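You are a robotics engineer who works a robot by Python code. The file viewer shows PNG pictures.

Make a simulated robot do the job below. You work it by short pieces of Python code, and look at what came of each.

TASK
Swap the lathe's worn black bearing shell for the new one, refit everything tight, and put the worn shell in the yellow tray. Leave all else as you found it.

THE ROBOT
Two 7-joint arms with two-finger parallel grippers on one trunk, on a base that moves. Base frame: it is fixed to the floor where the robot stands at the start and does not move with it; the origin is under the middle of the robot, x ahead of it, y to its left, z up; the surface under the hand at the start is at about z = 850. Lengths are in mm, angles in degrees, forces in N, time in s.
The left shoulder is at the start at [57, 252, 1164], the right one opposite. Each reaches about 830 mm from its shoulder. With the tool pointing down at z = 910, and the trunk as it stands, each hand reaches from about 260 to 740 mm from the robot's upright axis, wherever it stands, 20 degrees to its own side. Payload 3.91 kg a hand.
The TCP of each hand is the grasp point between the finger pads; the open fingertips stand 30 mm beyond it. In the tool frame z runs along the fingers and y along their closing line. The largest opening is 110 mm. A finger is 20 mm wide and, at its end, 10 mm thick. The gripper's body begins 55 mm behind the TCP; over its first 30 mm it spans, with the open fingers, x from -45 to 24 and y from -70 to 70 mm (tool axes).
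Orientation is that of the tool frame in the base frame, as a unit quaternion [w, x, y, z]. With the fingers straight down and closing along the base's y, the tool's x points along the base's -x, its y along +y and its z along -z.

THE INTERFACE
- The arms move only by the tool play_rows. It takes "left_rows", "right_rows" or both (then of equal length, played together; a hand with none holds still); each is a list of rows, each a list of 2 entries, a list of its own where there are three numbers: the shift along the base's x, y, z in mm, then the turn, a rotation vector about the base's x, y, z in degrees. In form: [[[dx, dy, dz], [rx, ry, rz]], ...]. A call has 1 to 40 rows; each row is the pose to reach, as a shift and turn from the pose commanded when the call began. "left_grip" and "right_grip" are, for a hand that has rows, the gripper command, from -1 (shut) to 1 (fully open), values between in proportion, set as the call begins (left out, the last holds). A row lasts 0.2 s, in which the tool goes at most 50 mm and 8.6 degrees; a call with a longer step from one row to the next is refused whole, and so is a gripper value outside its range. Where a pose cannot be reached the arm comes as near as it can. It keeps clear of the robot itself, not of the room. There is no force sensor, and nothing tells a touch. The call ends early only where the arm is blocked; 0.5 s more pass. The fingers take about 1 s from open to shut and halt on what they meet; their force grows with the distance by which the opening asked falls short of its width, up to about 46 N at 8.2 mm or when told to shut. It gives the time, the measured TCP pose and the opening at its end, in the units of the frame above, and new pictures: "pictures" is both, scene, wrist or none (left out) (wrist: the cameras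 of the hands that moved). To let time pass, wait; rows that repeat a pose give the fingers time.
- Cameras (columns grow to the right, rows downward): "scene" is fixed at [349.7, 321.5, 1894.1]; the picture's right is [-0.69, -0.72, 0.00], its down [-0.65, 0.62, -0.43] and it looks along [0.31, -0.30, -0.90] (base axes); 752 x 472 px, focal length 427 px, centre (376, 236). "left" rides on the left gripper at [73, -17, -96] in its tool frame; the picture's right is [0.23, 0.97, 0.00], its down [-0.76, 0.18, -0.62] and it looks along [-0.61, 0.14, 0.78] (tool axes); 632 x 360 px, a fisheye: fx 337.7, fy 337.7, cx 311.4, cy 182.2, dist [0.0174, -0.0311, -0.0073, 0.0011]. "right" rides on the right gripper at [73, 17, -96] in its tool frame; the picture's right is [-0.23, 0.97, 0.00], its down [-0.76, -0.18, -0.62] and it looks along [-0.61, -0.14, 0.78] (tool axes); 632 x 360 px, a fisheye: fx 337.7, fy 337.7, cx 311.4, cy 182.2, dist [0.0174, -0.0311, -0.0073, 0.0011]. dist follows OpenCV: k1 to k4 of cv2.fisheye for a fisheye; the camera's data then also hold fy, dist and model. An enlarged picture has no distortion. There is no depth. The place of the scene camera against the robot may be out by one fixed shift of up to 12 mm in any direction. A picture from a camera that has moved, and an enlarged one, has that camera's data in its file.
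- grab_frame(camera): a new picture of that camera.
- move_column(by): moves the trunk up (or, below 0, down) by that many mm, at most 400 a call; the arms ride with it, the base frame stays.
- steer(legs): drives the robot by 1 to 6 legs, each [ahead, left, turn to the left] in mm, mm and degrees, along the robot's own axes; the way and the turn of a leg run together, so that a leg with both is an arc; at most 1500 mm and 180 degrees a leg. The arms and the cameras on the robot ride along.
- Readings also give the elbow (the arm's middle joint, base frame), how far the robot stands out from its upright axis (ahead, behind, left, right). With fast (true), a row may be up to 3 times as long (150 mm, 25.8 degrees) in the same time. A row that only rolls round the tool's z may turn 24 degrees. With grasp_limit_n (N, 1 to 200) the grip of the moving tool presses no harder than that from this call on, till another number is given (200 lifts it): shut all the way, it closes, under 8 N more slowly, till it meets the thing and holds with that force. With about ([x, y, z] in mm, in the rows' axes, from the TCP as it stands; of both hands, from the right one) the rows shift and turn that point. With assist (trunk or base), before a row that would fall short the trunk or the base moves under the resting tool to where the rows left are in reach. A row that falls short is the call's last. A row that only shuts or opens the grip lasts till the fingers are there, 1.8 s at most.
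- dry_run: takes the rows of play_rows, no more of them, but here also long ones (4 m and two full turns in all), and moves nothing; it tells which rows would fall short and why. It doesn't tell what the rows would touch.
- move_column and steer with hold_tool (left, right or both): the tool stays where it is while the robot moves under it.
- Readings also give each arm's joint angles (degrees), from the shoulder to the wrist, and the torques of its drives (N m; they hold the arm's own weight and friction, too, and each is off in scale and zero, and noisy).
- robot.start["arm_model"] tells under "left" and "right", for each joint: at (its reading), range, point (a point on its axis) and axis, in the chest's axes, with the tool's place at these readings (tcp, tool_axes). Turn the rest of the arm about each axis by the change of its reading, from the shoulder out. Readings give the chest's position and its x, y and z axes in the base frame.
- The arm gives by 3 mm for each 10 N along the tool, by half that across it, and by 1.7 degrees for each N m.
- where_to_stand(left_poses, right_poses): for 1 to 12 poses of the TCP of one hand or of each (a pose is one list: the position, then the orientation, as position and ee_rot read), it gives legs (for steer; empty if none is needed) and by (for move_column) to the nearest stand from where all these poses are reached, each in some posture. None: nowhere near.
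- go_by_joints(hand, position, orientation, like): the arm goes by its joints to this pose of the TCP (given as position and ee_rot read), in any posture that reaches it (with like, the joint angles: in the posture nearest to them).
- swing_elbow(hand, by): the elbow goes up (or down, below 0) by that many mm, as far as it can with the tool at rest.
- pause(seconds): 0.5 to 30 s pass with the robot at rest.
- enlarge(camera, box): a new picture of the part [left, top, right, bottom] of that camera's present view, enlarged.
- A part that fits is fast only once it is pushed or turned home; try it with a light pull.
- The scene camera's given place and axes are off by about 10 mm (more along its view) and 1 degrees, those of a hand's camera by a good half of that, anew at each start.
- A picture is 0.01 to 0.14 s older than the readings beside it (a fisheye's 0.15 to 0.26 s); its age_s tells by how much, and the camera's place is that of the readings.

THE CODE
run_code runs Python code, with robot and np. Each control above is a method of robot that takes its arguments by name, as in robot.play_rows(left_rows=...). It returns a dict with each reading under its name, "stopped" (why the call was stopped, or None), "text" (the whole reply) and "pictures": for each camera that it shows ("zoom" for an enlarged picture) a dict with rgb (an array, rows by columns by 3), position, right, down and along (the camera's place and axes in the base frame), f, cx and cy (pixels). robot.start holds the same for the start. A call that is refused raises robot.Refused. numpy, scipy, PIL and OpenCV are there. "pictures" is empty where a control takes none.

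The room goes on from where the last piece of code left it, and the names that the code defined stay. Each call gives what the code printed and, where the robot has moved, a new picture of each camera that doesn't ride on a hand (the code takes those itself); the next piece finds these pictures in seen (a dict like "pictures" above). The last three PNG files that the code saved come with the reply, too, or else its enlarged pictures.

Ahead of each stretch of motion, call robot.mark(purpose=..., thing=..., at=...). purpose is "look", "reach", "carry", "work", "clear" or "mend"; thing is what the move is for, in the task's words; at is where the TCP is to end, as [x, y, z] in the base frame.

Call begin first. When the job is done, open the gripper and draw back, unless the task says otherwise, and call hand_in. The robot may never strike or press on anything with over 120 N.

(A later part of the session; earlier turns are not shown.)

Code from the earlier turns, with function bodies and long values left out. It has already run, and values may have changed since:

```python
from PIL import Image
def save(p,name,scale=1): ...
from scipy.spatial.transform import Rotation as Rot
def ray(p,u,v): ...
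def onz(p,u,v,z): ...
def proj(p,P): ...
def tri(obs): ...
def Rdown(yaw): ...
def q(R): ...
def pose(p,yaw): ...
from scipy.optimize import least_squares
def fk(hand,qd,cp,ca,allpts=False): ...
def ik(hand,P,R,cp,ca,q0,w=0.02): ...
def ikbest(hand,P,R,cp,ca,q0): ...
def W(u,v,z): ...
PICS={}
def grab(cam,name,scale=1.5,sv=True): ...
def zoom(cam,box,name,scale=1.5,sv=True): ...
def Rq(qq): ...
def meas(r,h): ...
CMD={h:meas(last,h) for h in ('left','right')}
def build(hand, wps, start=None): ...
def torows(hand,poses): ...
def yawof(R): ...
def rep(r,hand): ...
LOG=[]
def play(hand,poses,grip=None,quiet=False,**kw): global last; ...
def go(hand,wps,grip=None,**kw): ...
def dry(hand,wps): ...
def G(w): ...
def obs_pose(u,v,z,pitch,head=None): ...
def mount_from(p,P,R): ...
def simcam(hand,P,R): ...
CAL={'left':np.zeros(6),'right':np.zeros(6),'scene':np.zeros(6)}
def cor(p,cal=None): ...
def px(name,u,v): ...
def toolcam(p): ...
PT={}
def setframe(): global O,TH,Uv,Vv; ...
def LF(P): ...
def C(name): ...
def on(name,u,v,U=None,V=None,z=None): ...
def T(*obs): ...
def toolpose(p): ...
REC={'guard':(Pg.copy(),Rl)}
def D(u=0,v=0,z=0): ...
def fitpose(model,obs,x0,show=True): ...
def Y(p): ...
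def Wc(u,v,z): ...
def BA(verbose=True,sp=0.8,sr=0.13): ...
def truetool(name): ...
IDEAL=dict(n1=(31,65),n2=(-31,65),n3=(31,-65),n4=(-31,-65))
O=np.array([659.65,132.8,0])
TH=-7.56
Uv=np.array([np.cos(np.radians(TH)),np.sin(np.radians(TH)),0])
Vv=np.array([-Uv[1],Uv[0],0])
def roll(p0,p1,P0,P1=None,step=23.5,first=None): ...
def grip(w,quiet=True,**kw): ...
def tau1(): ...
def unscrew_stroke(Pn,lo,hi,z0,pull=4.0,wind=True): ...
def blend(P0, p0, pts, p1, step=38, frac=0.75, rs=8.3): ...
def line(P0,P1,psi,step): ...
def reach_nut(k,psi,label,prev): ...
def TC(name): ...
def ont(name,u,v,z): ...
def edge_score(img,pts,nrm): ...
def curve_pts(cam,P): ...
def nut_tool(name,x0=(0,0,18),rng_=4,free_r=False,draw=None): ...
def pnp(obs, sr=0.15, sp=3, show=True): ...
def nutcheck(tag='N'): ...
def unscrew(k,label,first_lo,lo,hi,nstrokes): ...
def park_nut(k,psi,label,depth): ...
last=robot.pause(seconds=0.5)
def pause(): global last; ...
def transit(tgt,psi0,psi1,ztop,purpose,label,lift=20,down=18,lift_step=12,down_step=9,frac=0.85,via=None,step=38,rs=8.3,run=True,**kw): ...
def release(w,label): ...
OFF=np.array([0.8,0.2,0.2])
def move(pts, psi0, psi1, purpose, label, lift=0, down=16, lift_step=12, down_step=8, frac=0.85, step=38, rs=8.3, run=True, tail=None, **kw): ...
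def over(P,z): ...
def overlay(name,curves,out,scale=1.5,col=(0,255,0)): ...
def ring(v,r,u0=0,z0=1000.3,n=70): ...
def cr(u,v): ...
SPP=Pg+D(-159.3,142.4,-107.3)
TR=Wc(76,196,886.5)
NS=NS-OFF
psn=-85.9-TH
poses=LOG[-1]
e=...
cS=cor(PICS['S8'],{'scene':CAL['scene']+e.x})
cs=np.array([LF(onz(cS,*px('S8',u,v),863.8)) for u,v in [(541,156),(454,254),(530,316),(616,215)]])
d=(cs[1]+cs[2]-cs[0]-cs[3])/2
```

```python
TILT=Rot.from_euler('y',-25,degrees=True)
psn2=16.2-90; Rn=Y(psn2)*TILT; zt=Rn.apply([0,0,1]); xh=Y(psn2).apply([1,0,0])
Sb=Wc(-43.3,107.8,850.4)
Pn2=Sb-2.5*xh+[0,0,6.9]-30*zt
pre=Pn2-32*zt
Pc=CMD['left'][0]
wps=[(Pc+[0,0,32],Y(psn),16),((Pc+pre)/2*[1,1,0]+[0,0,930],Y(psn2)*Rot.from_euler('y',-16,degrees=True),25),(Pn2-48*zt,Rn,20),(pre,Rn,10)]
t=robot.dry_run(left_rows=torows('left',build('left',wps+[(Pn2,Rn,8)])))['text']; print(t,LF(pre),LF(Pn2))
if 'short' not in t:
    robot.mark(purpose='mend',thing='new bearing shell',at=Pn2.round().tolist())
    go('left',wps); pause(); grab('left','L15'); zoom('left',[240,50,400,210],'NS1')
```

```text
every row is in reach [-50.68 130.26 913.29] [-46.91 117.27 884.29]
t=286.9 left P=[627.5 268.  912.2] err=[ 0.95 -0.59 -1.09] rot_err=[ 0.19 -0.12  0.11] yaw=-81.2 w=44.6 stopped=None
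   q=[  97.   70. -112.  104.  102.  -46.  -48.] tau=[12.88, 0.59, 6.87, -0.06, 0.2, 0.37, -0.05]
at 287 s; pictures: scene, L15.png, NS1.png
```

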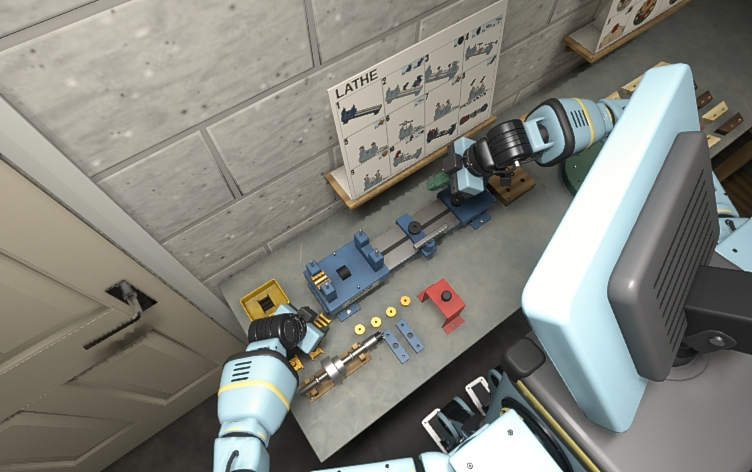

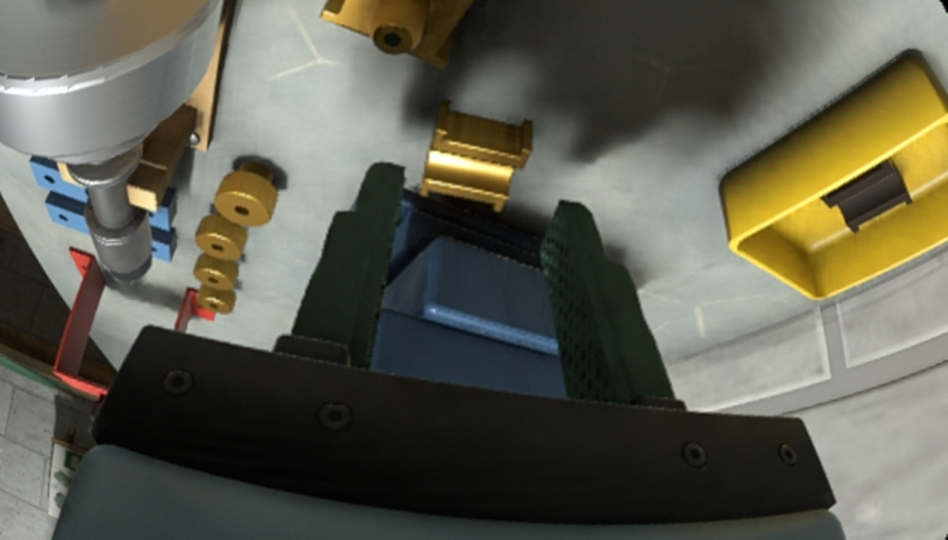

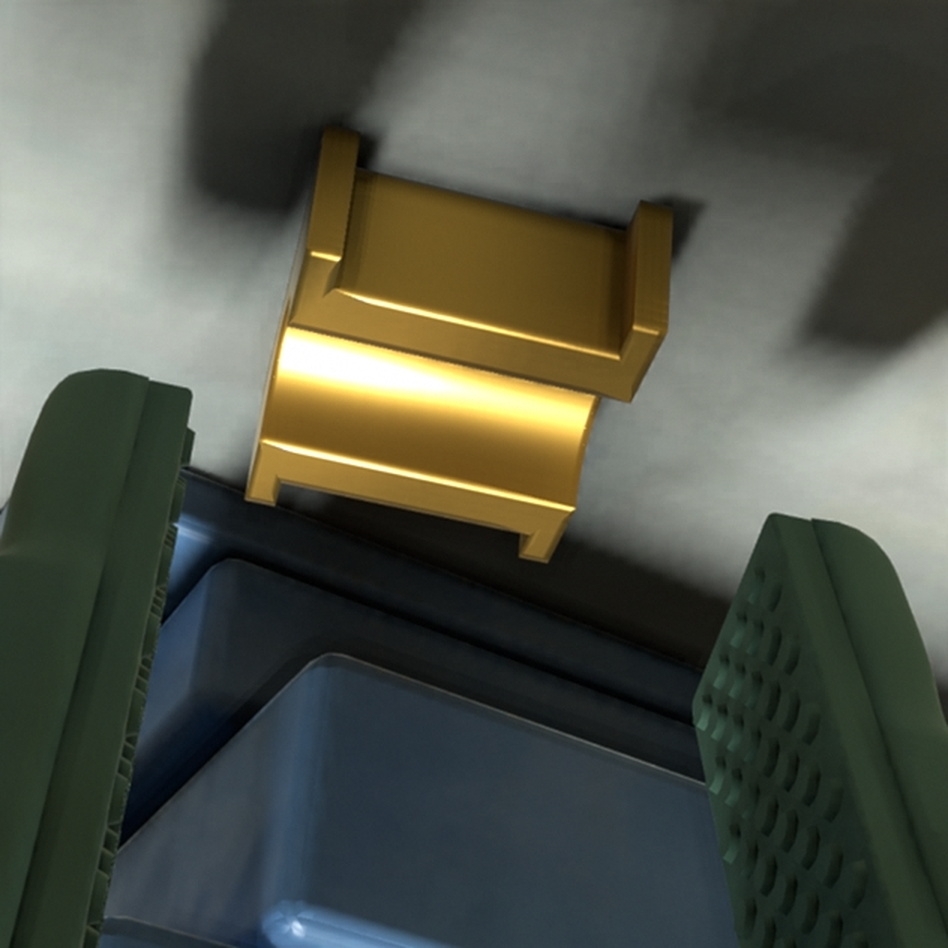

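```python
cs=np.array([on('NS1',u,v,z=863.9) for u,v in [(308,253),(667,335),(547,562),(245,500)]]); print(cs,cs.mean(0))
print([on('NS1',u,v,z=850.4) for u,v in [(324,127),(673,207)]])
d=(cs[1]+cs[2]-cs[0]-cs[3])/2; print(np.linalg.norm(d),np.degrees(np.arctan2(d[1],d[0])))
d=(cs[0]+cs[1]-cs[2]-cs[3])/2; print(np.linalg.norm(d),np.degrees(np.arctan2(-d[0],d[1])))
print(toolpose(PICS['NS1'])[0]-CMD['left'][0])
print('block corner',on('NS1',283,925,z=951),on('NS1',330,654,V=83.5))
```

```text
[[-61.27 118.97 863.9 ]
 [-31.68 127.34 863.9 ]
 [-22.15  92.95 863.9 ]
 [-51.83  84.48 863.9 ]] [-41.73 105.94 863.9 ]
[array([-61.77, 119.42, 850.4 ]), array([-32.17, 128.2 , 850.4 ])]
30.809618969928184 15.85790593839053
35.719915234840556 15.39528784386949
[ 2.56 -0.73  0.17]
block corner [-81.45 184.39 951.  ] [-40.35  83.5  876.89]
at 287 s; pictures: none, as the robot has not moved
```

```python
psn2=15.8-90; Rn=Y(psn2)*TILT; zt=Rn.apply([0,0,1]); xh=Y(psn2).apply([1,0,0])
Sb=Wc(-43.5,107.0,850.4); Pn2=Sb-2.5*xh+[0,0,7.0]-30*zt
robot.mark(purpose='reach',thing='new bearing shell',at=Pn2.round().tolist())
go('left',[(Pn2-6*zt,Rn,9),(Pn2,Rn,3)])
pause(); zoom('left',[240,50,400,210],'NS2',sv=False)
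play('left',[CMD['left']],grip=-1); pause(); zoom('left',[255,70,385,200],'NS3')
```

```text
t=288.7 left P=[629.7 254.7 884.4] err=[1.35 0.23 0.01] rot_err=[ 0.11 -0.15  0.02] yaw=-81.7 w=44.6 stopped=None
   q=[  94.   66. -112.  101.  100.  -42.  -47.] tau=[13.4, 1.6, 6.64, 0.95, 0.03, 0.35, 0.07]
t=290.2 left P=[629.7 254.8 884.5] err=[1.35 0.33 0.11] rot_err=[ 0.11 -0.15  0.02] yaw=-81.7 w=30.5 stopped=None
   q=[  94.   66. -112.  101.  100.  -42.  -47.] tau=[13.57, 1.48, 7.15, 0.12, 0.15, 0.22, -0.02]
at 291 s; pictures: scene, NS3.png
```

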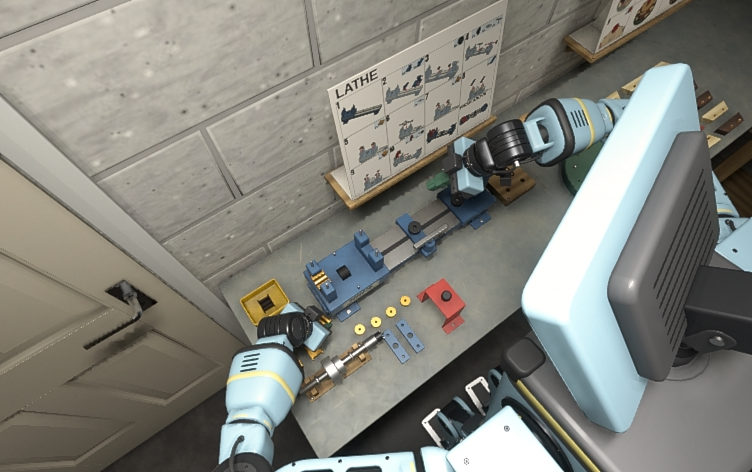

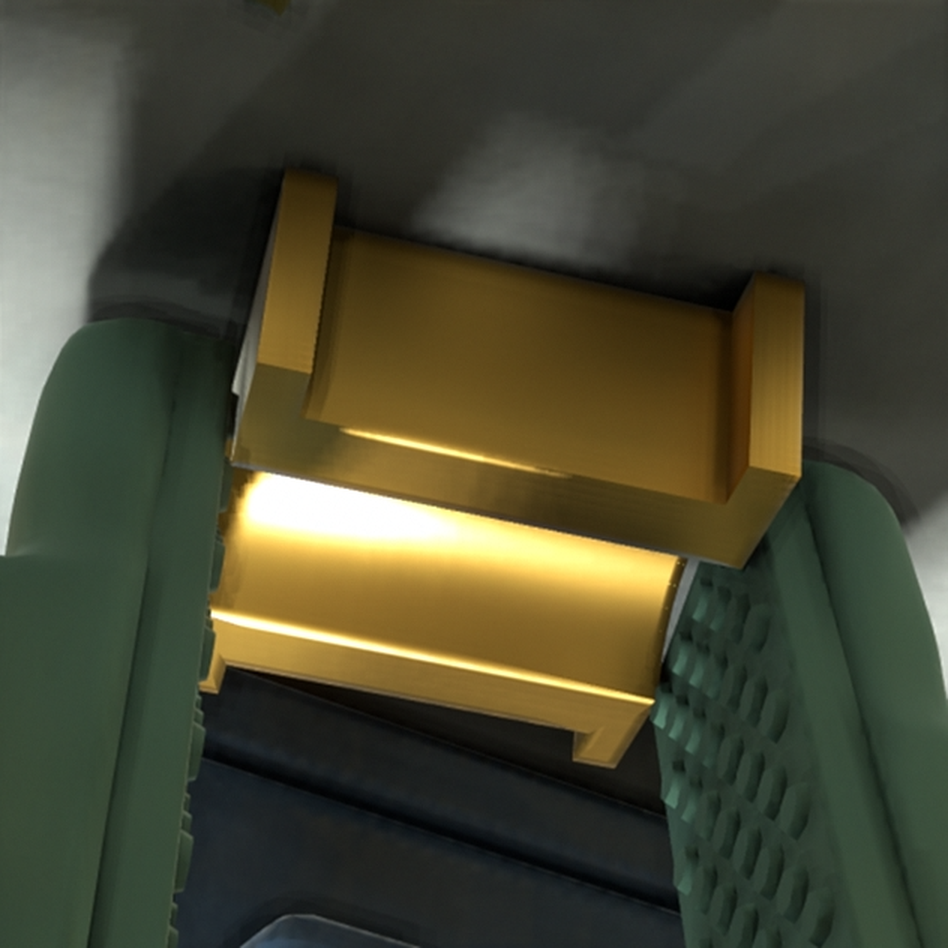

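```python
def fit_tool(name,obs,R0,t0,fixR=False,show=True,free=None):
    cam=TC(name)
    def f(x):
        R=Rot.from_rotvec(np.radians(x[3:6]))*R0
        return np.r_[(proj(cam,R.apply([o[0] for o in obs])+x[:3])-np.array([px(name,o[1],o[2]) for o in obs])).ravel(),x[3:6]/(0.05 if fixR else 3)]
    s=least_squares(f,np.r_[t0,0,0,0])
    if show: print('res',s.fun[:-3].round(1),'t',s.x[:3],'drot',s.x[3:])
    return s.x[:3],Rot.from_rotvec(np.radians(s.x[3:]))*R0
# part frame: x = lathe U (away from the camera), y = V, z up.  In an upright tool: R0 = Rdown(0)^-1
R0u=Rdown(0).inv(); a_,b_,h_=17.85,15.3,13.8
obsN=[((-a_,-b_,h_),257,363),((-a_,b_,h_),801,476),((a_,b_,h_),614,768),((-a_,-b_,0),285,168),((-a_,b_,0),806,282),((-8.2,-b_,h_),231,462),((-8.2,b_,h_),740,569),((8.2,b_,h_),653,703)]
tN,RN_=fit_tool('NS3',obsN,TILT.inv()*R0u,[0,0,35.])
tN,RN_=fit_tool('NS3',obsN,TILT.inv()*R0u,[0,0,35.],fixR=True)
print('expected',Rn.inv().apply(Sb-Pn2))
save(PICS['ls_up'],'a.png',1.5)
```

```text
res [-0.1 -0.7 -0.4  0.6 -1.   0.4  1.  -1.1 -1.5  0.4 -0.6  1.5  0.8 -0.1
  1.8 -1. ] t [ 6.05 -0.16 34.96] drot [ 0.32 -0.29  0.15]
res [-0.9 -0.4 -1.   1.1  0.  -0.3  1.  -1.1 -1.2  0.5 -0.8  1.4  0.7  0.
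  2.4 -1.4] t [ 6.08 -0.08 35.04] drot [ 0.01 -0.02  0.02]
expected [ 5.22 -0.   35.29]
at 291 s; pictures: a.png
```

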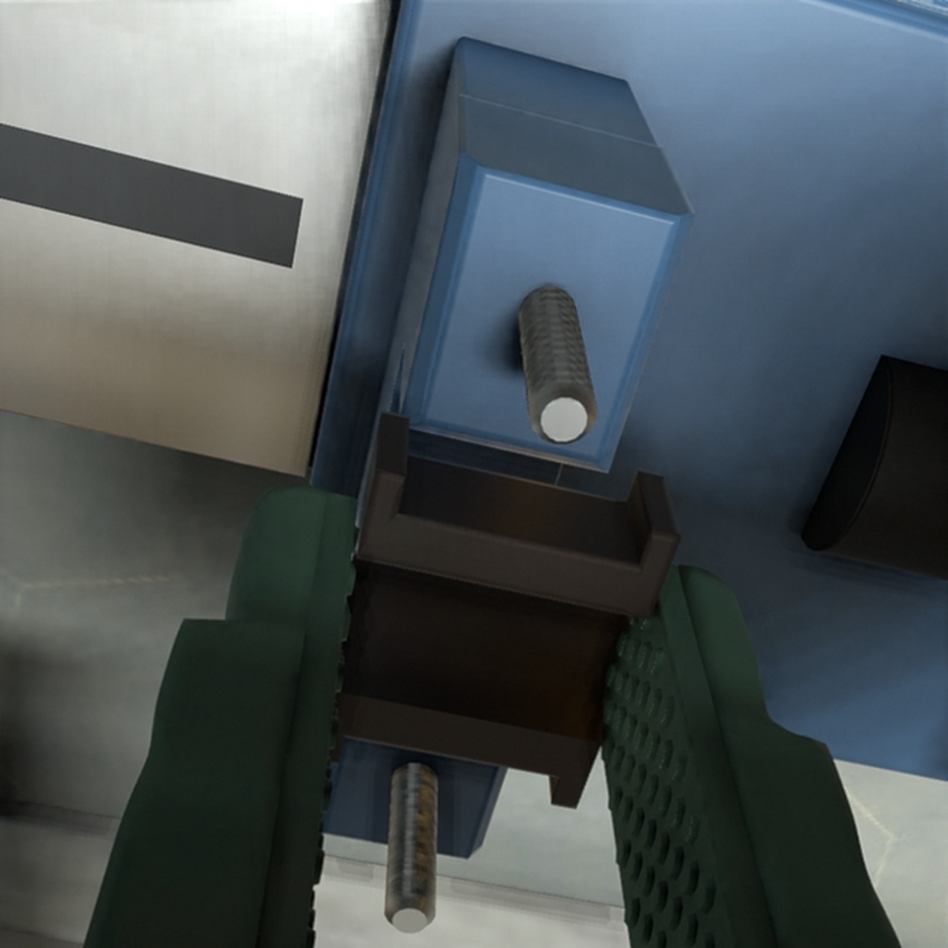

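```python
obsW=[((-a_,-b_,h_),379,476),((-a_,b_,h_),680,537),((a_,b_,h_),576,807),((-a_,-b_,0),382,411),((-a_,b_,0),662,476),((-8.2,-b_,h_),355,559),((-8.2,b_,h_),648,617),((8.2,b_,h_),600,741)]
tW,RW_=fit_tool('ls_up',obsW,R0u,[0,0,33.],fixR=True)
seat=REC['ls'][0]+Y(0.3).apply(tW); print('seat (cmd frame)',LF(seat+OFF))
Rs=Y(0.2)*TILT; Ps=seat-Rs.apply(tN); print(LF(Ps+OFF))
hover=Ps+[0,0,33]
Pc=CMD['left'][0]
def withtilt(poses): return [(P,R*TILT) for P,R in poses]
poses=[(Pc-zt*d,Rn) for d in (6,16,30)]
poses+=withtilt(blend(Pc-30*zt,psn2,[Wc(-62,150,985),Wc(-105,110,1100),Wc(-70,-40,1112),over(Ps,1112),hover+[0,0,22]],0.2,frac=0.7,step=40))
poses+=withtilt(line(hover+[0,0,22],hover,0.2,7.5))
for P,R in poses: print(LF(P+R.apply(tN)),end=' ')
t=robot.dry_run(left_rows=torows('left',poses))['text']; print(len(poses),t)
```

```text
res [-1.8 -2.4 -0.8  0.5  0.3 -0.4  0.1  1.4 -0.1 -0.4  1.7 -0.1  0.   1.1
  0.8  0.3] t [-0.39  0.19 34.5 ] drot [0.01 0.   0.  ]
seat (cmd frame) [  0.09 -64.41 985.  ]
[  -9.21  -64.36 1019.32]
[-45.28 109.97 855.5 ] [-46.43 114.03 864.56] [-48.04 119.72 877.25] [-50.28 125.96 897.57] [-53.48 133.19 922.36] [-58.55 138.28 951.17] [-67.85 132.11 981.63] [ -78.75  122.34 1013.13] [ -89.9   110.85 1045.63] [ -91.34   83.55 1066.27] [ -82.93   48.24 1070.21] [ -74.38   13.72 1073.07] [ -65.28  -19.26 1075.75] [ -45.81  -44.75 1077.36] [ -18.91  -57.41 1076.38] [  -1.77  -64.28 1061.13] [  -0.68  -64.72 1039.8 ] [  -0.68  -64.72 1032.47] [  -0.68  -64.72 1025.13] [  -0.68  -64.72 1017.8 ] 20 every row is in reach
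at 291 s; pictures: scene
```

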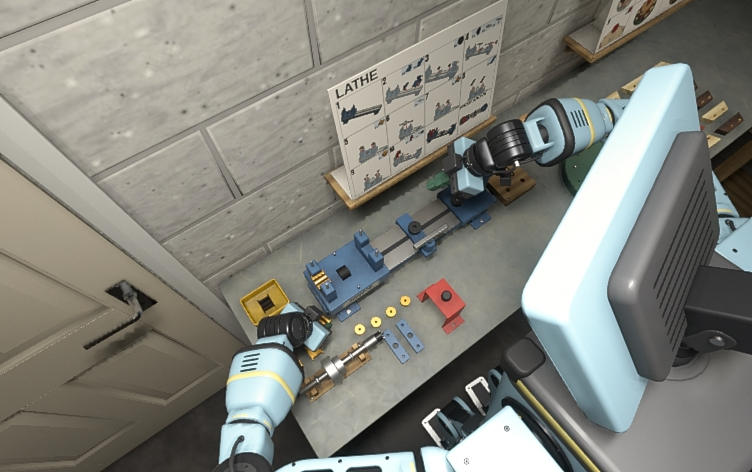

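```python
def boxpts(lo,hi,d=6):
    g=[np.linspace(l,h,max(2,int(np.ceil((h-l)/d))+1)) for l,h in zip(lo,hi)]
    P=np.stack(np.meshgrid(*g,indexing='ij'),-1).reshape(-1,3)
    return P[np.any(np.isclose(P,lo)|np.isclose(P,hi),axis=1)]
def handpts(w):
    return np.vstack([boxpts([-10,w/2,10],[10,w/2+10,30]),boxpts([-10,-w/2-10,10],[10,-w/2,30]),boxpts([-12,w/2,-55],[12,w/2+16,10]),boxpts([-12,-w/2-16,-55],[12,-w/2,10]),
        boxpts([-24,-63,-130],[24,63,-55],9),boxpts([-45,-25,-130],[-24,25,-55],9),boxpts([58,-38,-130],[100,4,-82],9)])
OBST={'block':([-61,-85,850],[61,91,951]),'pedL':([-43,53,951],[43,77,1013]),'pedR':([-43,-77,951],[43,-53,1013]),
 'guardP':([-227,-179,850],[-146,-123,940]),'knobP':([-199,-163,940],[-174,-138,961]),'cradle':([-185,57,850],[-135,228,895]),'rest':([-80,-260,850],[40,-140,1002]),'shelf':([87,-600,1035],[200,-76,1058]),'board':([104,-600,1058],[200,-88,1400])}
for k,(u,v) in IDEAL.items(): OBST['stud'+k]=([u-3,v-3,1013],[u+3,v+3,1040.5])
def clearance(poses,w,held=None,extra={},skip=(),start=None):
    H=handpts(w); 
    if held is not None: H=np.vstack([H,held])
    ps=[start or CMD['left']]+list(poses); res={}
    for i in range(len(ps)-1):
        for s in (0.5,1):
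            P=ps[i][0]+(ps[i+1][0]-ps[i][0])*s; R=Rot.from_rotvec((ps[i+1][1]*ps[i][1].inv()).as_rotvec()*s)*ps[i][1]
            X=R.apply(H)+P+OFF-O; X=np.c_[X@Uv,X@Vv,X[:,2]]
            for k,(lo,hi) in {**OBST,**extra}.items():
                if k in skip: continue
                d=np.linalg.norm(np.maximum(0,np.maximum(np.array(lo)-X,X-np.array(hi))),axis=1).min()
                if k not in res or d<res[k][0]: res[k]=(round(float(d),1),i)
    return {k:v for k,v in res.items() if v[0]<20}
heldN=RN_.apply(boxpts([-18,-15.3,0],[18,15.3,13.8],5))+tN
cl=clearance(poses[2:],30.5,heldN,extra={'spindleP':([-191,5,860],[-128,235,925])},start=poses[1]); print(cl)
if min(v[0] for v in cl.values())>3.5:
    robot.mark(purpose='carry',thing='new bearing shell',at=Ps.round().tolist())
    play('left',poses); pause(); grab('left','L16'); zoom('left',[225,0,405,215],'NS4'); zoom('right',[420,70,530,190],'NS4r')
```

```text
{'block': (4.7, 0), 'pedR': (5.0, 17), 'studn3': (9.9, 14), 'studn4': (10.1, 17), 'spindleP': (15.1, 0)}
t=295.2 left P=[ 642.7   70.3 1053.9] err=[1.44 0.29 1.78] rot_err=[-0.11 -0.34 -0.17] yaw=-7.5 w=30.5 stopped=None
   q=[ 110.   38. -103.  117.   67.  -76.   85.] tau=[17.04, -0.68, 7.26, -1.16, -0.54, 0.13, -0.03]
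at 296 s; pictures: scene, L16.png, NS4.png, NS4r.png
```

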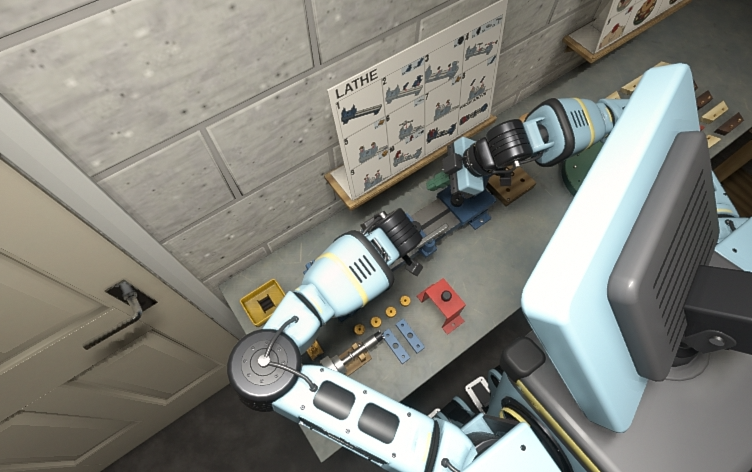

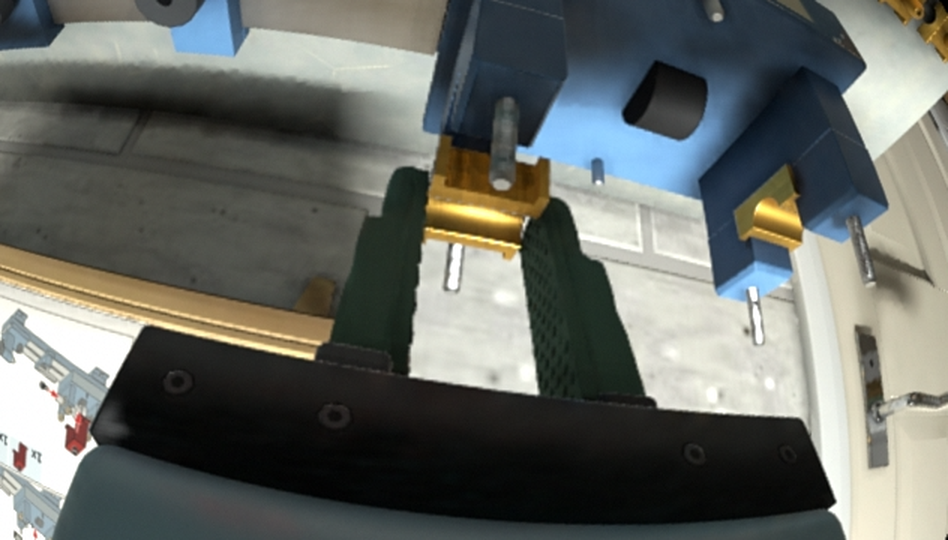

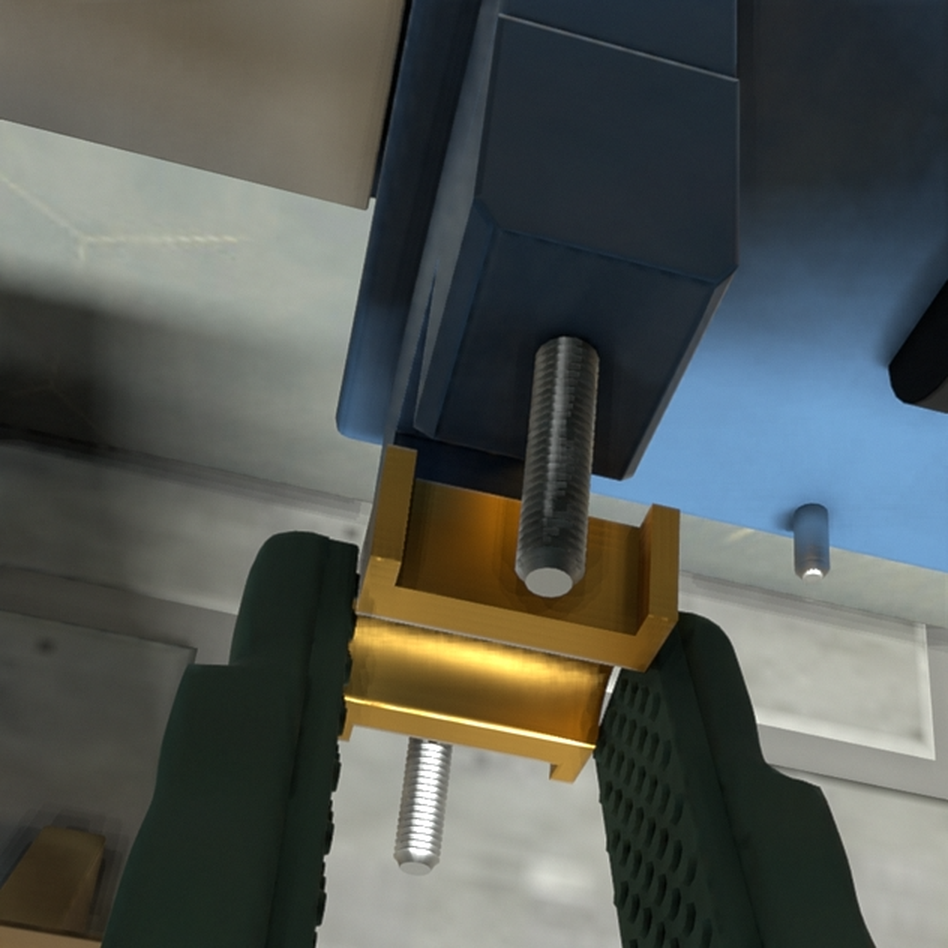

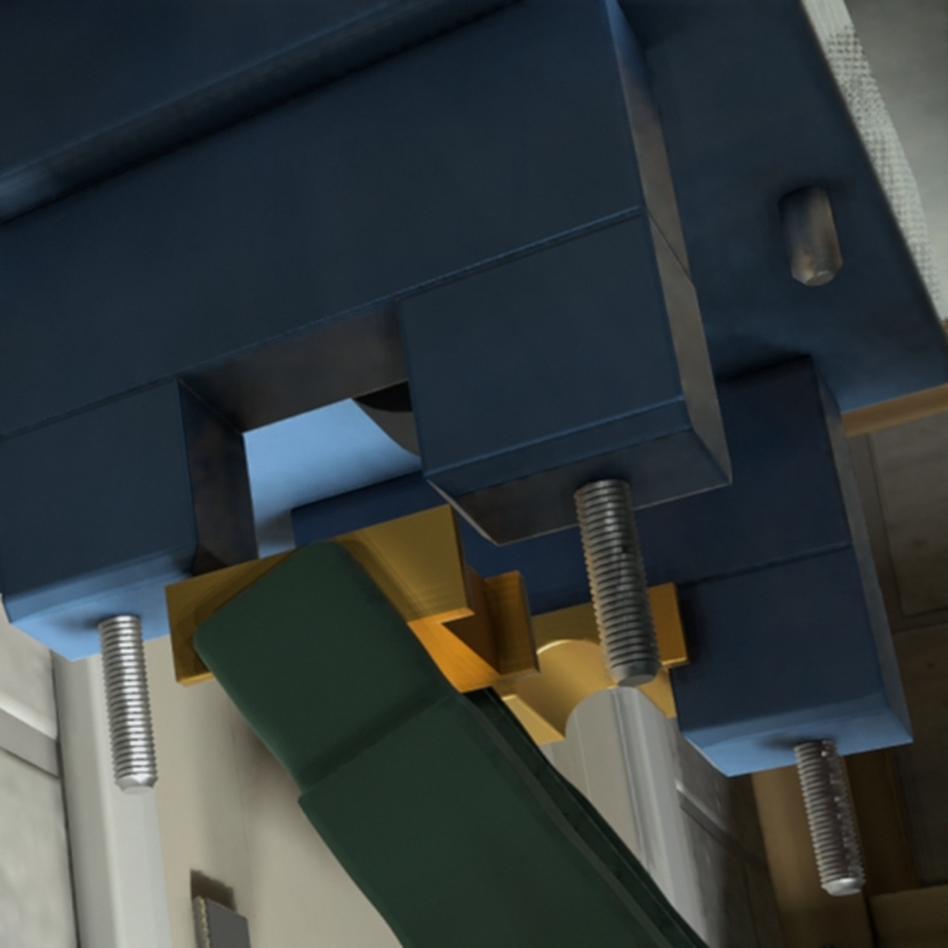

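```python
pnp([('NS4',(-31,-65,1040.4),548,583),('NS4',(31,-65,1040.4),415,868),('NS4',(51.1,0,963.5),813,573),('NS4',(-42.4,-76.7,986),499,14),('NS4',(-42.4,-53.3,986),739,79)])
P,R=truetool('NS4'); print(P-CMD['left'][0],'shell',LF(P+R.apply(tN)),(R*RN_).as_euler('ZYX',degrees=True)-[TH,0,0])
print((proj(TC('NS4'),RN_.apply([o[0] for o in obsN[:5]])+tN)+.5)*1.5-.5)
for n in ('R12','NS4r'):
    pnp([(n,(-31,-65,1040.4),634,679),(n,(31,-65,1040.4),136,789),(n,(-31,65,1040.4),843,888),(n,(-51.1,0.2,963.5),819,277)],show=False)
print('slot',on('NS4r',178,378,V=-76.7),on('NS4r',402,298,V=-76.7),on('NS4r',197,546,V=-76.7),on('NS4r',423,472,V=-76.7))
print('new',[on('NS4r',u,v,V=-80.2) for u,v in [(450,504),(165,587),(178,685),(474,611)]])
print('worn',[on('R12',u,v,V=-80.2) for u,v in [(458,505),(172,586),(186,685),(481,612)]])
```

```text
res [ 0.5 -0.5 -0.4  0.4  0.5  0.5  0.7 -0.2 -1.7  0.1] e [ 1.17 -0.74  0.04 -0.22  0.01  0.01]
[ 1.29  0.59 -0.41] shell [   0.76  -64.02 1017.45] [-0.01 -0.41 -0.04]
[[369.91 555.99]
 [677.11 621.11]
 [572.33 784.83]
 [387.35 445.23]
 [679.8  510.98]]
slot [ 14.09 -76.7  986.22] [-15.38 -76.7  986.12] [  14.32  -76.7  1011.92] [ -14.61  -76.7  1010.99]
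new [array([ -17.91,  -80.2 , 1017.86]), array([  17.93,  -80.2 , 1018.04]), array([  17.74,  -80.2 , 1032.37]), array([ -18.63,  -80.2 , 1032.49])]
worn [array([ -18.73,  -80.2 , 1018.3 ]), array([  17.02,  -80.2 , 1018.19]), array([  16.73,  -80.2 , 1032.66]), array([ -19.33,  -80.2 , 1032.85])]
at 296 s; pictures: none, as the robot has not moved
```

```python
Ps=Ps+D(-0.7,-0.6,0.5)
robot.mark(purpose='carry',thing='new bearing shell',at=Ps.round().tolist())
poses=withtilt(line(CMD['left'][0],Ps+[0,0,23],0.2,3.2)+line(Ps+[0,0,23],Ps+[0,0,1],0.2,4.5))
play('left',poses)
if last['left_position'][2]-CMD['left'][0][2]<3:
    robot.mark(purpose='work',thing='new bearing shell',at=Ps.round().tolist())
    play('left',withtilt(line(Ps+[0,0,1],Ps-[0,0,5],0.2,2)))
pause(); zoom('right',[420,70,530,190],'NS5r'); zoom('left',[225,0,405,215],'NS5')
```

```text
t=297.7 left P=[ 640.4   68.5 1019.5] err=[-0.08 -1.01 -1.12] rot_err=[-0.03 -0.34 -0.04] yaw=-7.4 w=30.5 stopped=None
   q=[ 108.   37. -106.  116.   63.  -74.   87.] tau=[16.09, -1.44, 7.31, 0.28, -0.1, 0.51, -0.01]
t=298.4 left P=[ 640.3   68.6 1019.4] err=[-0.18 -0.91  4.78] rot_err=[-0.15 -0.58 -0.07] yaw=-7.4 w=30.5 stopped=None
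   q=[ 107.   37. -106.  116.   62.  -74.   87.] tau=[9.9, -0.9, 2.83, 0.39, 0.76, 0.33, 0.02]
at 299 s; pictures: scene, NS5r.png, NS5.png
```

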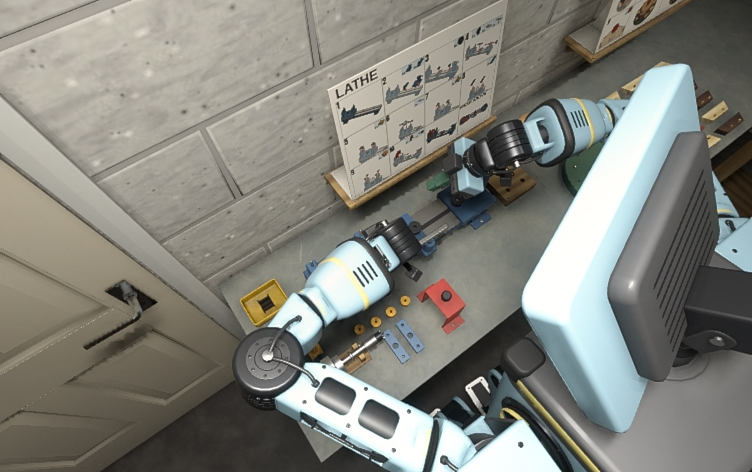

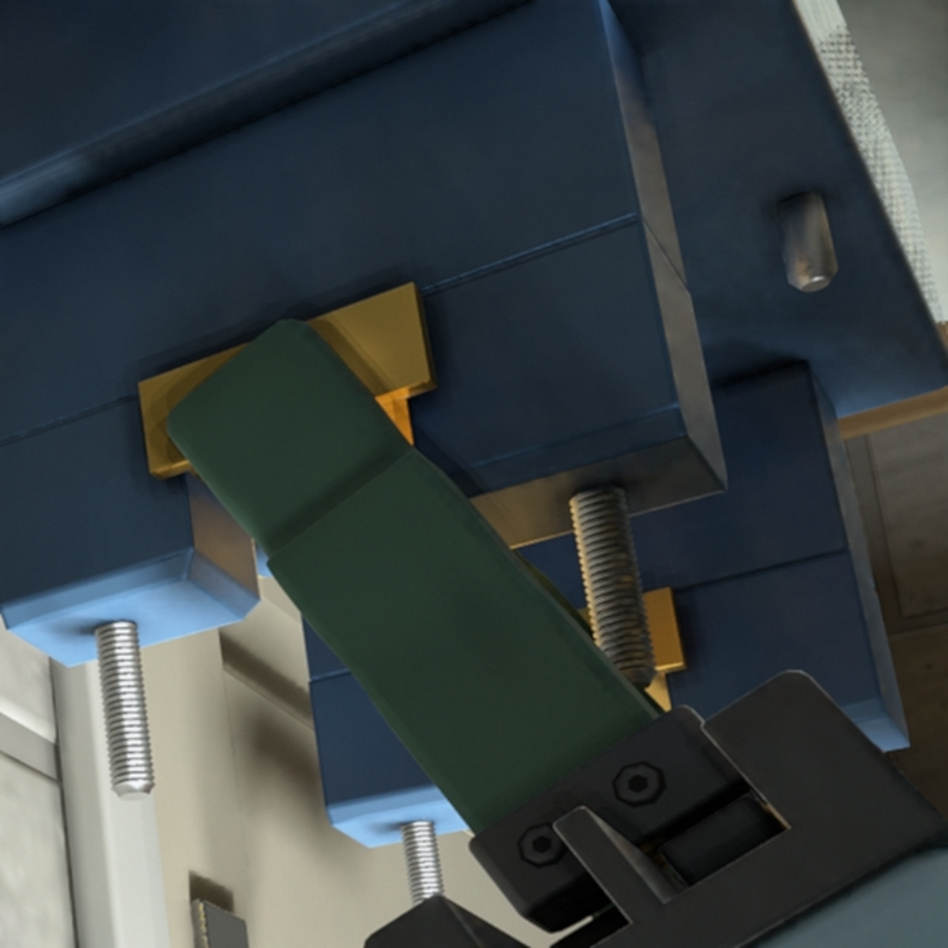

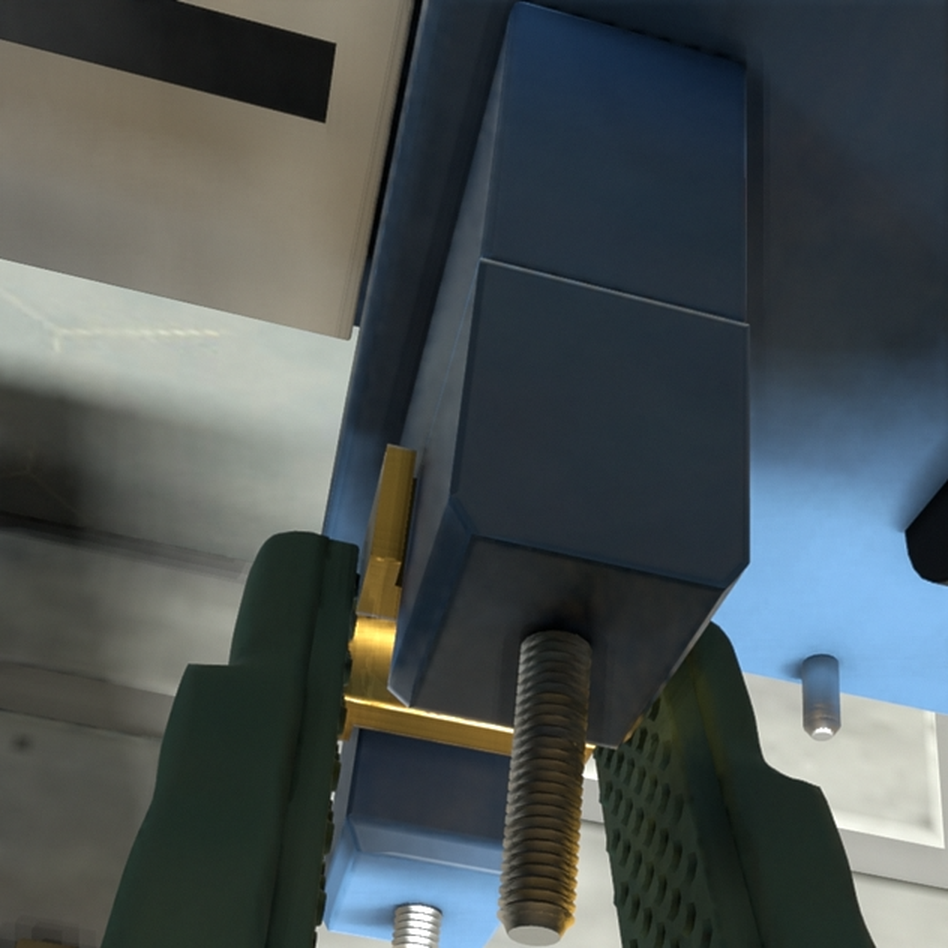

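```python
pnp([('NS5r',(-31,-65,1040.4),629,682),('NS5r',(31,-65,1040.4),133,792),('NS5r',(-51.1,0.2,963.5),815,282),('NS5r',(-42.4,-76.7,986),638,216)],show=True)
print('new',[on('NS5r',u,v,V=-80.2) for u,v in [(413,282),(138,383),(151,476),(435,387)]])
robot.mark(purpose='work',thing='new bearing shell',at=(Ps+[0,0,3]).round().tolist())
play('left',withtilt(line(CMD['left'][0],Ps+[0,0,3.2],0.2,4.2))); pause(); rep(last,'left'); zoom('right',[420,70,530,190],'NS6r')
```

```text
res [ 1.3  0.3 -0.1 -0.1  0.  -0.8 -1.2  0.4] e [-0.53  0.68 -2.42  0.    0.03 -0.25]
new [array([-18.1 , -80.2 , 986.12]), array([ 17.99, -80.2 , 986.56]), array([  17.68,  -80.2 , 1001.1 ]), array([ -18.67,  -80.2 , 1001.48])]
t=299.8 left P=[ 640.8   68.9 1022.8] err=[ 0.32 -0.61 -0.02] rot_err=[-0.22 -0.22 -0.2 ] yaw=-7.6 w=30.5 stopped=None
   q=[ 108.   37. -105.  116.   63.  -74.   87.] tau=[17.76, 0.08, 7.66, -0.73, -0.38, 0.02, -0.04]
t=300.3 left P=[ 640.8   68.9 1023.1] err=[ 0.32 -0.61  0.28] rot_err=[-0.22 -0.22 -0.2 ] yaw=-7.6 w=30.5 stopped=None
   q=[ 108.   37. -105.  116.   63.  -74.   87.] tau=[17.39, 0.27, 7.92, -0.82, -0.49, 0.03, 0.04]
at 300 s; pictures: scene, NS6r.png
```

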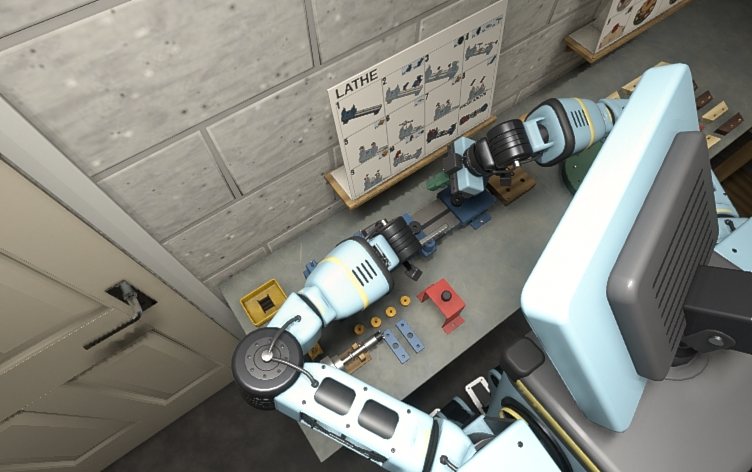

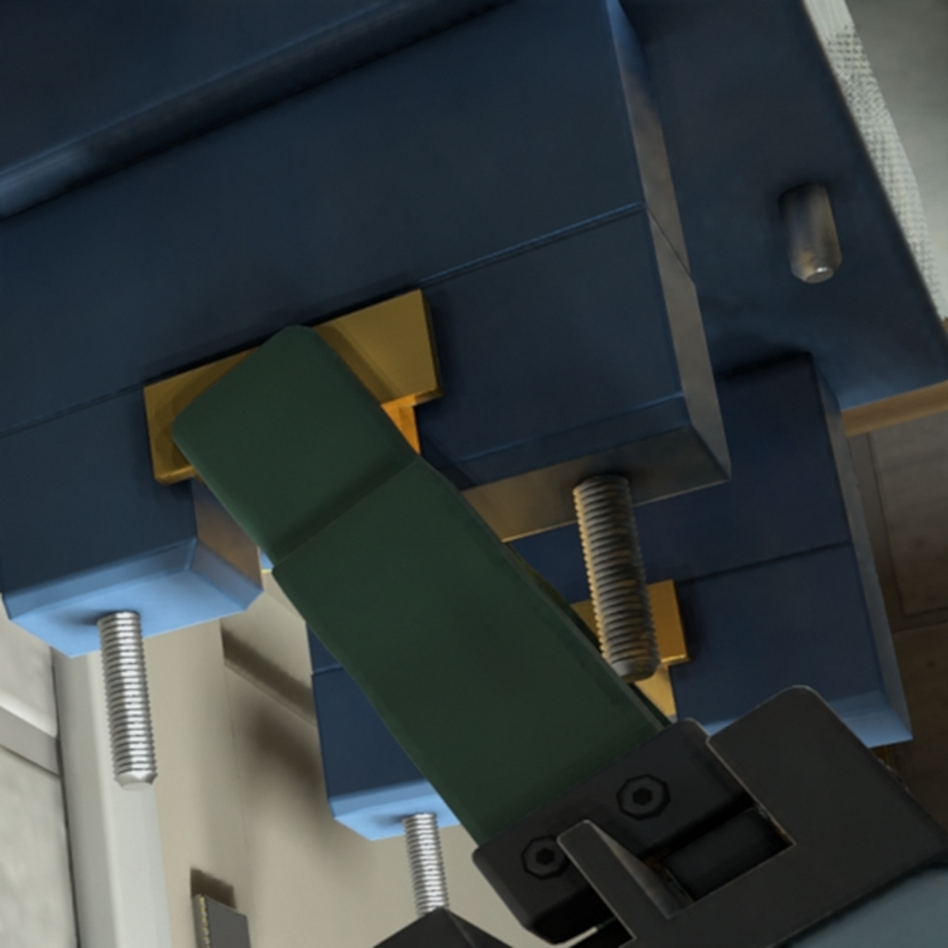

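```python
robot.mark(purpose='work',thing='new bearing shell',at=Ps.round().tolist())
poses=withtilt(line(CMD['left'][0],Ps+[0,0,31],0.2,7)+line(Ps+[0,0,31],Ps+[0,0,1],0.2,5)+line(Ps+[0,0,1],Ps-[0,0,10],0.2,2.8))
play('left',poses); pause(); rep(last,'left'); zoom('right',[420,70,530,190],'NS7r')
```

```text
t=303.2 left P=[ 640.9   69.2 1019.6] err=[ 0.42 -0.31  9.98] rot_err=[-0.14 -0.81 -0.17] yaw=-7.5 w=30.7 stopped=None
   q=[ 107.   37. -106.  116.   62.  -74.   87.] tau=[5.53, -1.05, -0.43, 0.52, 1.26, 0.48, 0.14]
t=303.7 left P=[ 640.8   69.1 1019.6] err=[ 0.32 -0.41  9.98] rot_err=[-0.15 -0.94 -0.18] yaw=-7.5 w=30.3 stopped=None
   q=[ 108.   37. -106.  116.   62.  -74.   87.] tau=[6.3, -0.92, -0.23, 0.27, 1.43, 0.51, 0.06]
at 304 s; pictures: scene, NS7r.png
```

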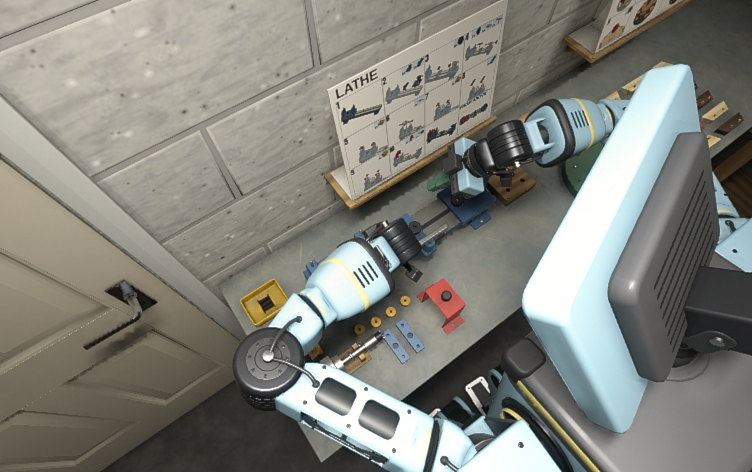

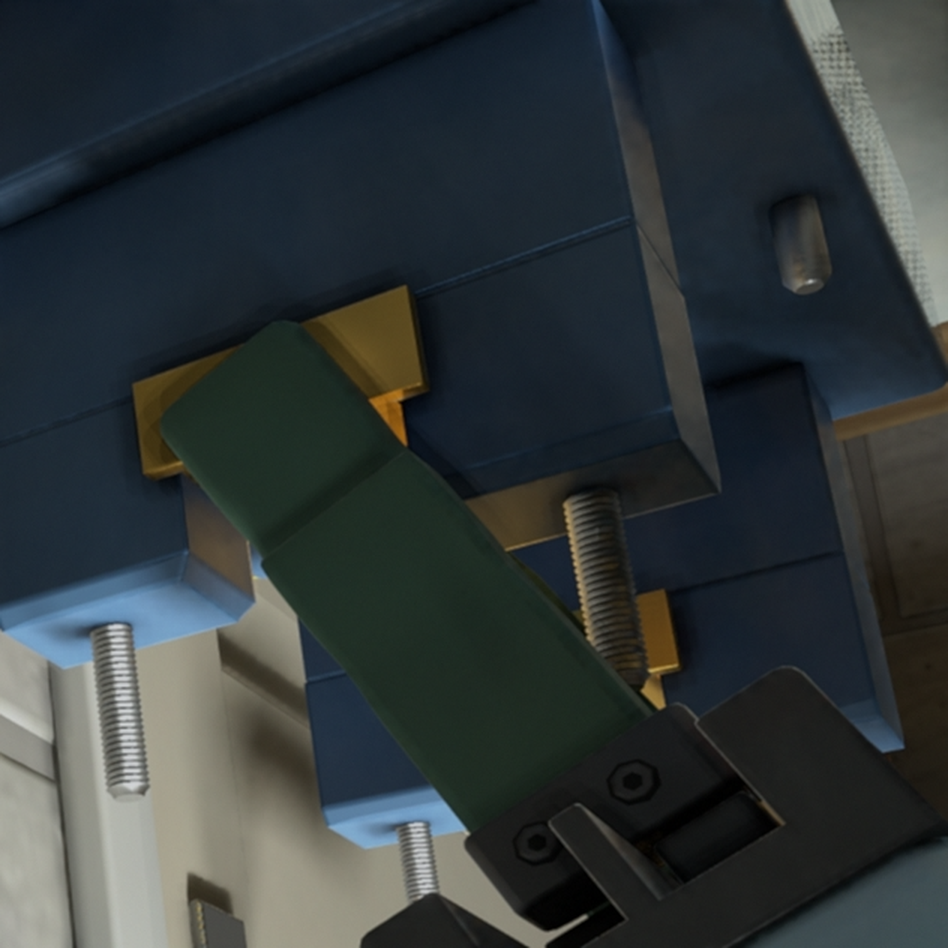

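```python
robot.mark(purpose='clear',thing='new bearing shell',at=(Ps+[0,0,70]).round().tolist())
play('left',withtilt(line(CMD['left'][0],Ps-[0,0,0.8],0.2,5)),quiet=True)
grip(54)
Pc=CMD['left'][0]
base=line(Pc,Pc+[0,0,40],0.2,14)+blend(Pc+[0,0,40],0.2,[over(Pc,1100),Wc(-95,40,1095),over(SPP,1000),SPP+[0,0,26]],0.2)
n=len(base); poses=[]
for i,(P,R) in enumerate(base):
    s=np.clip((i-2)/6,0,1); poses.append((P,R*Rot.from_euler('y',-25*(1-s),degrees=True)))
poses+=line(SPP+[0,0,26],SPP+D(0,0,0.3),0.2,7)
cl=clearance(poses,54); print(cl, robot.dry_run(left_rows=torows('left',poses))['text'])
if min(v[0] for v in cl.values())>3.5:
    robot.mark(purpose='reach',thing='spindle',at=SPP.round().tolist())
    play('left',poses); pause(); zoom('left',[150,0,480,230],'sp_re',sv=False); zoom('right',[420,70,530,190],'NS8r'); zoom('scene',[300,225,400,300],'S9')
    Image.fromarray(np.hstack([PICS[k]['rgb'] for k in ('sp_g','sp_rel','sp_re')])).save('cmp.png')
```

```text
{'pedR': (14.9, 0), 'cradle': (9.0, 18)} every row is in reach
t=309.3 left P=[518.9 294.1 933.2] err=[-0.41 -0.97 -0.6 ] rot_err=[ 0.23 -0.01  0.02] yaw=-7.3 w=54.2 stopped=None
   q=[  98.   76. -110.  128.   74.  -72.   57.] tau=[9.45, 1.58, 6.11, 0.54, -0.05, 0.02, -0.09]
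at 310 s; pictures: scene, NS8r.png, S9.png, cmp.png
```

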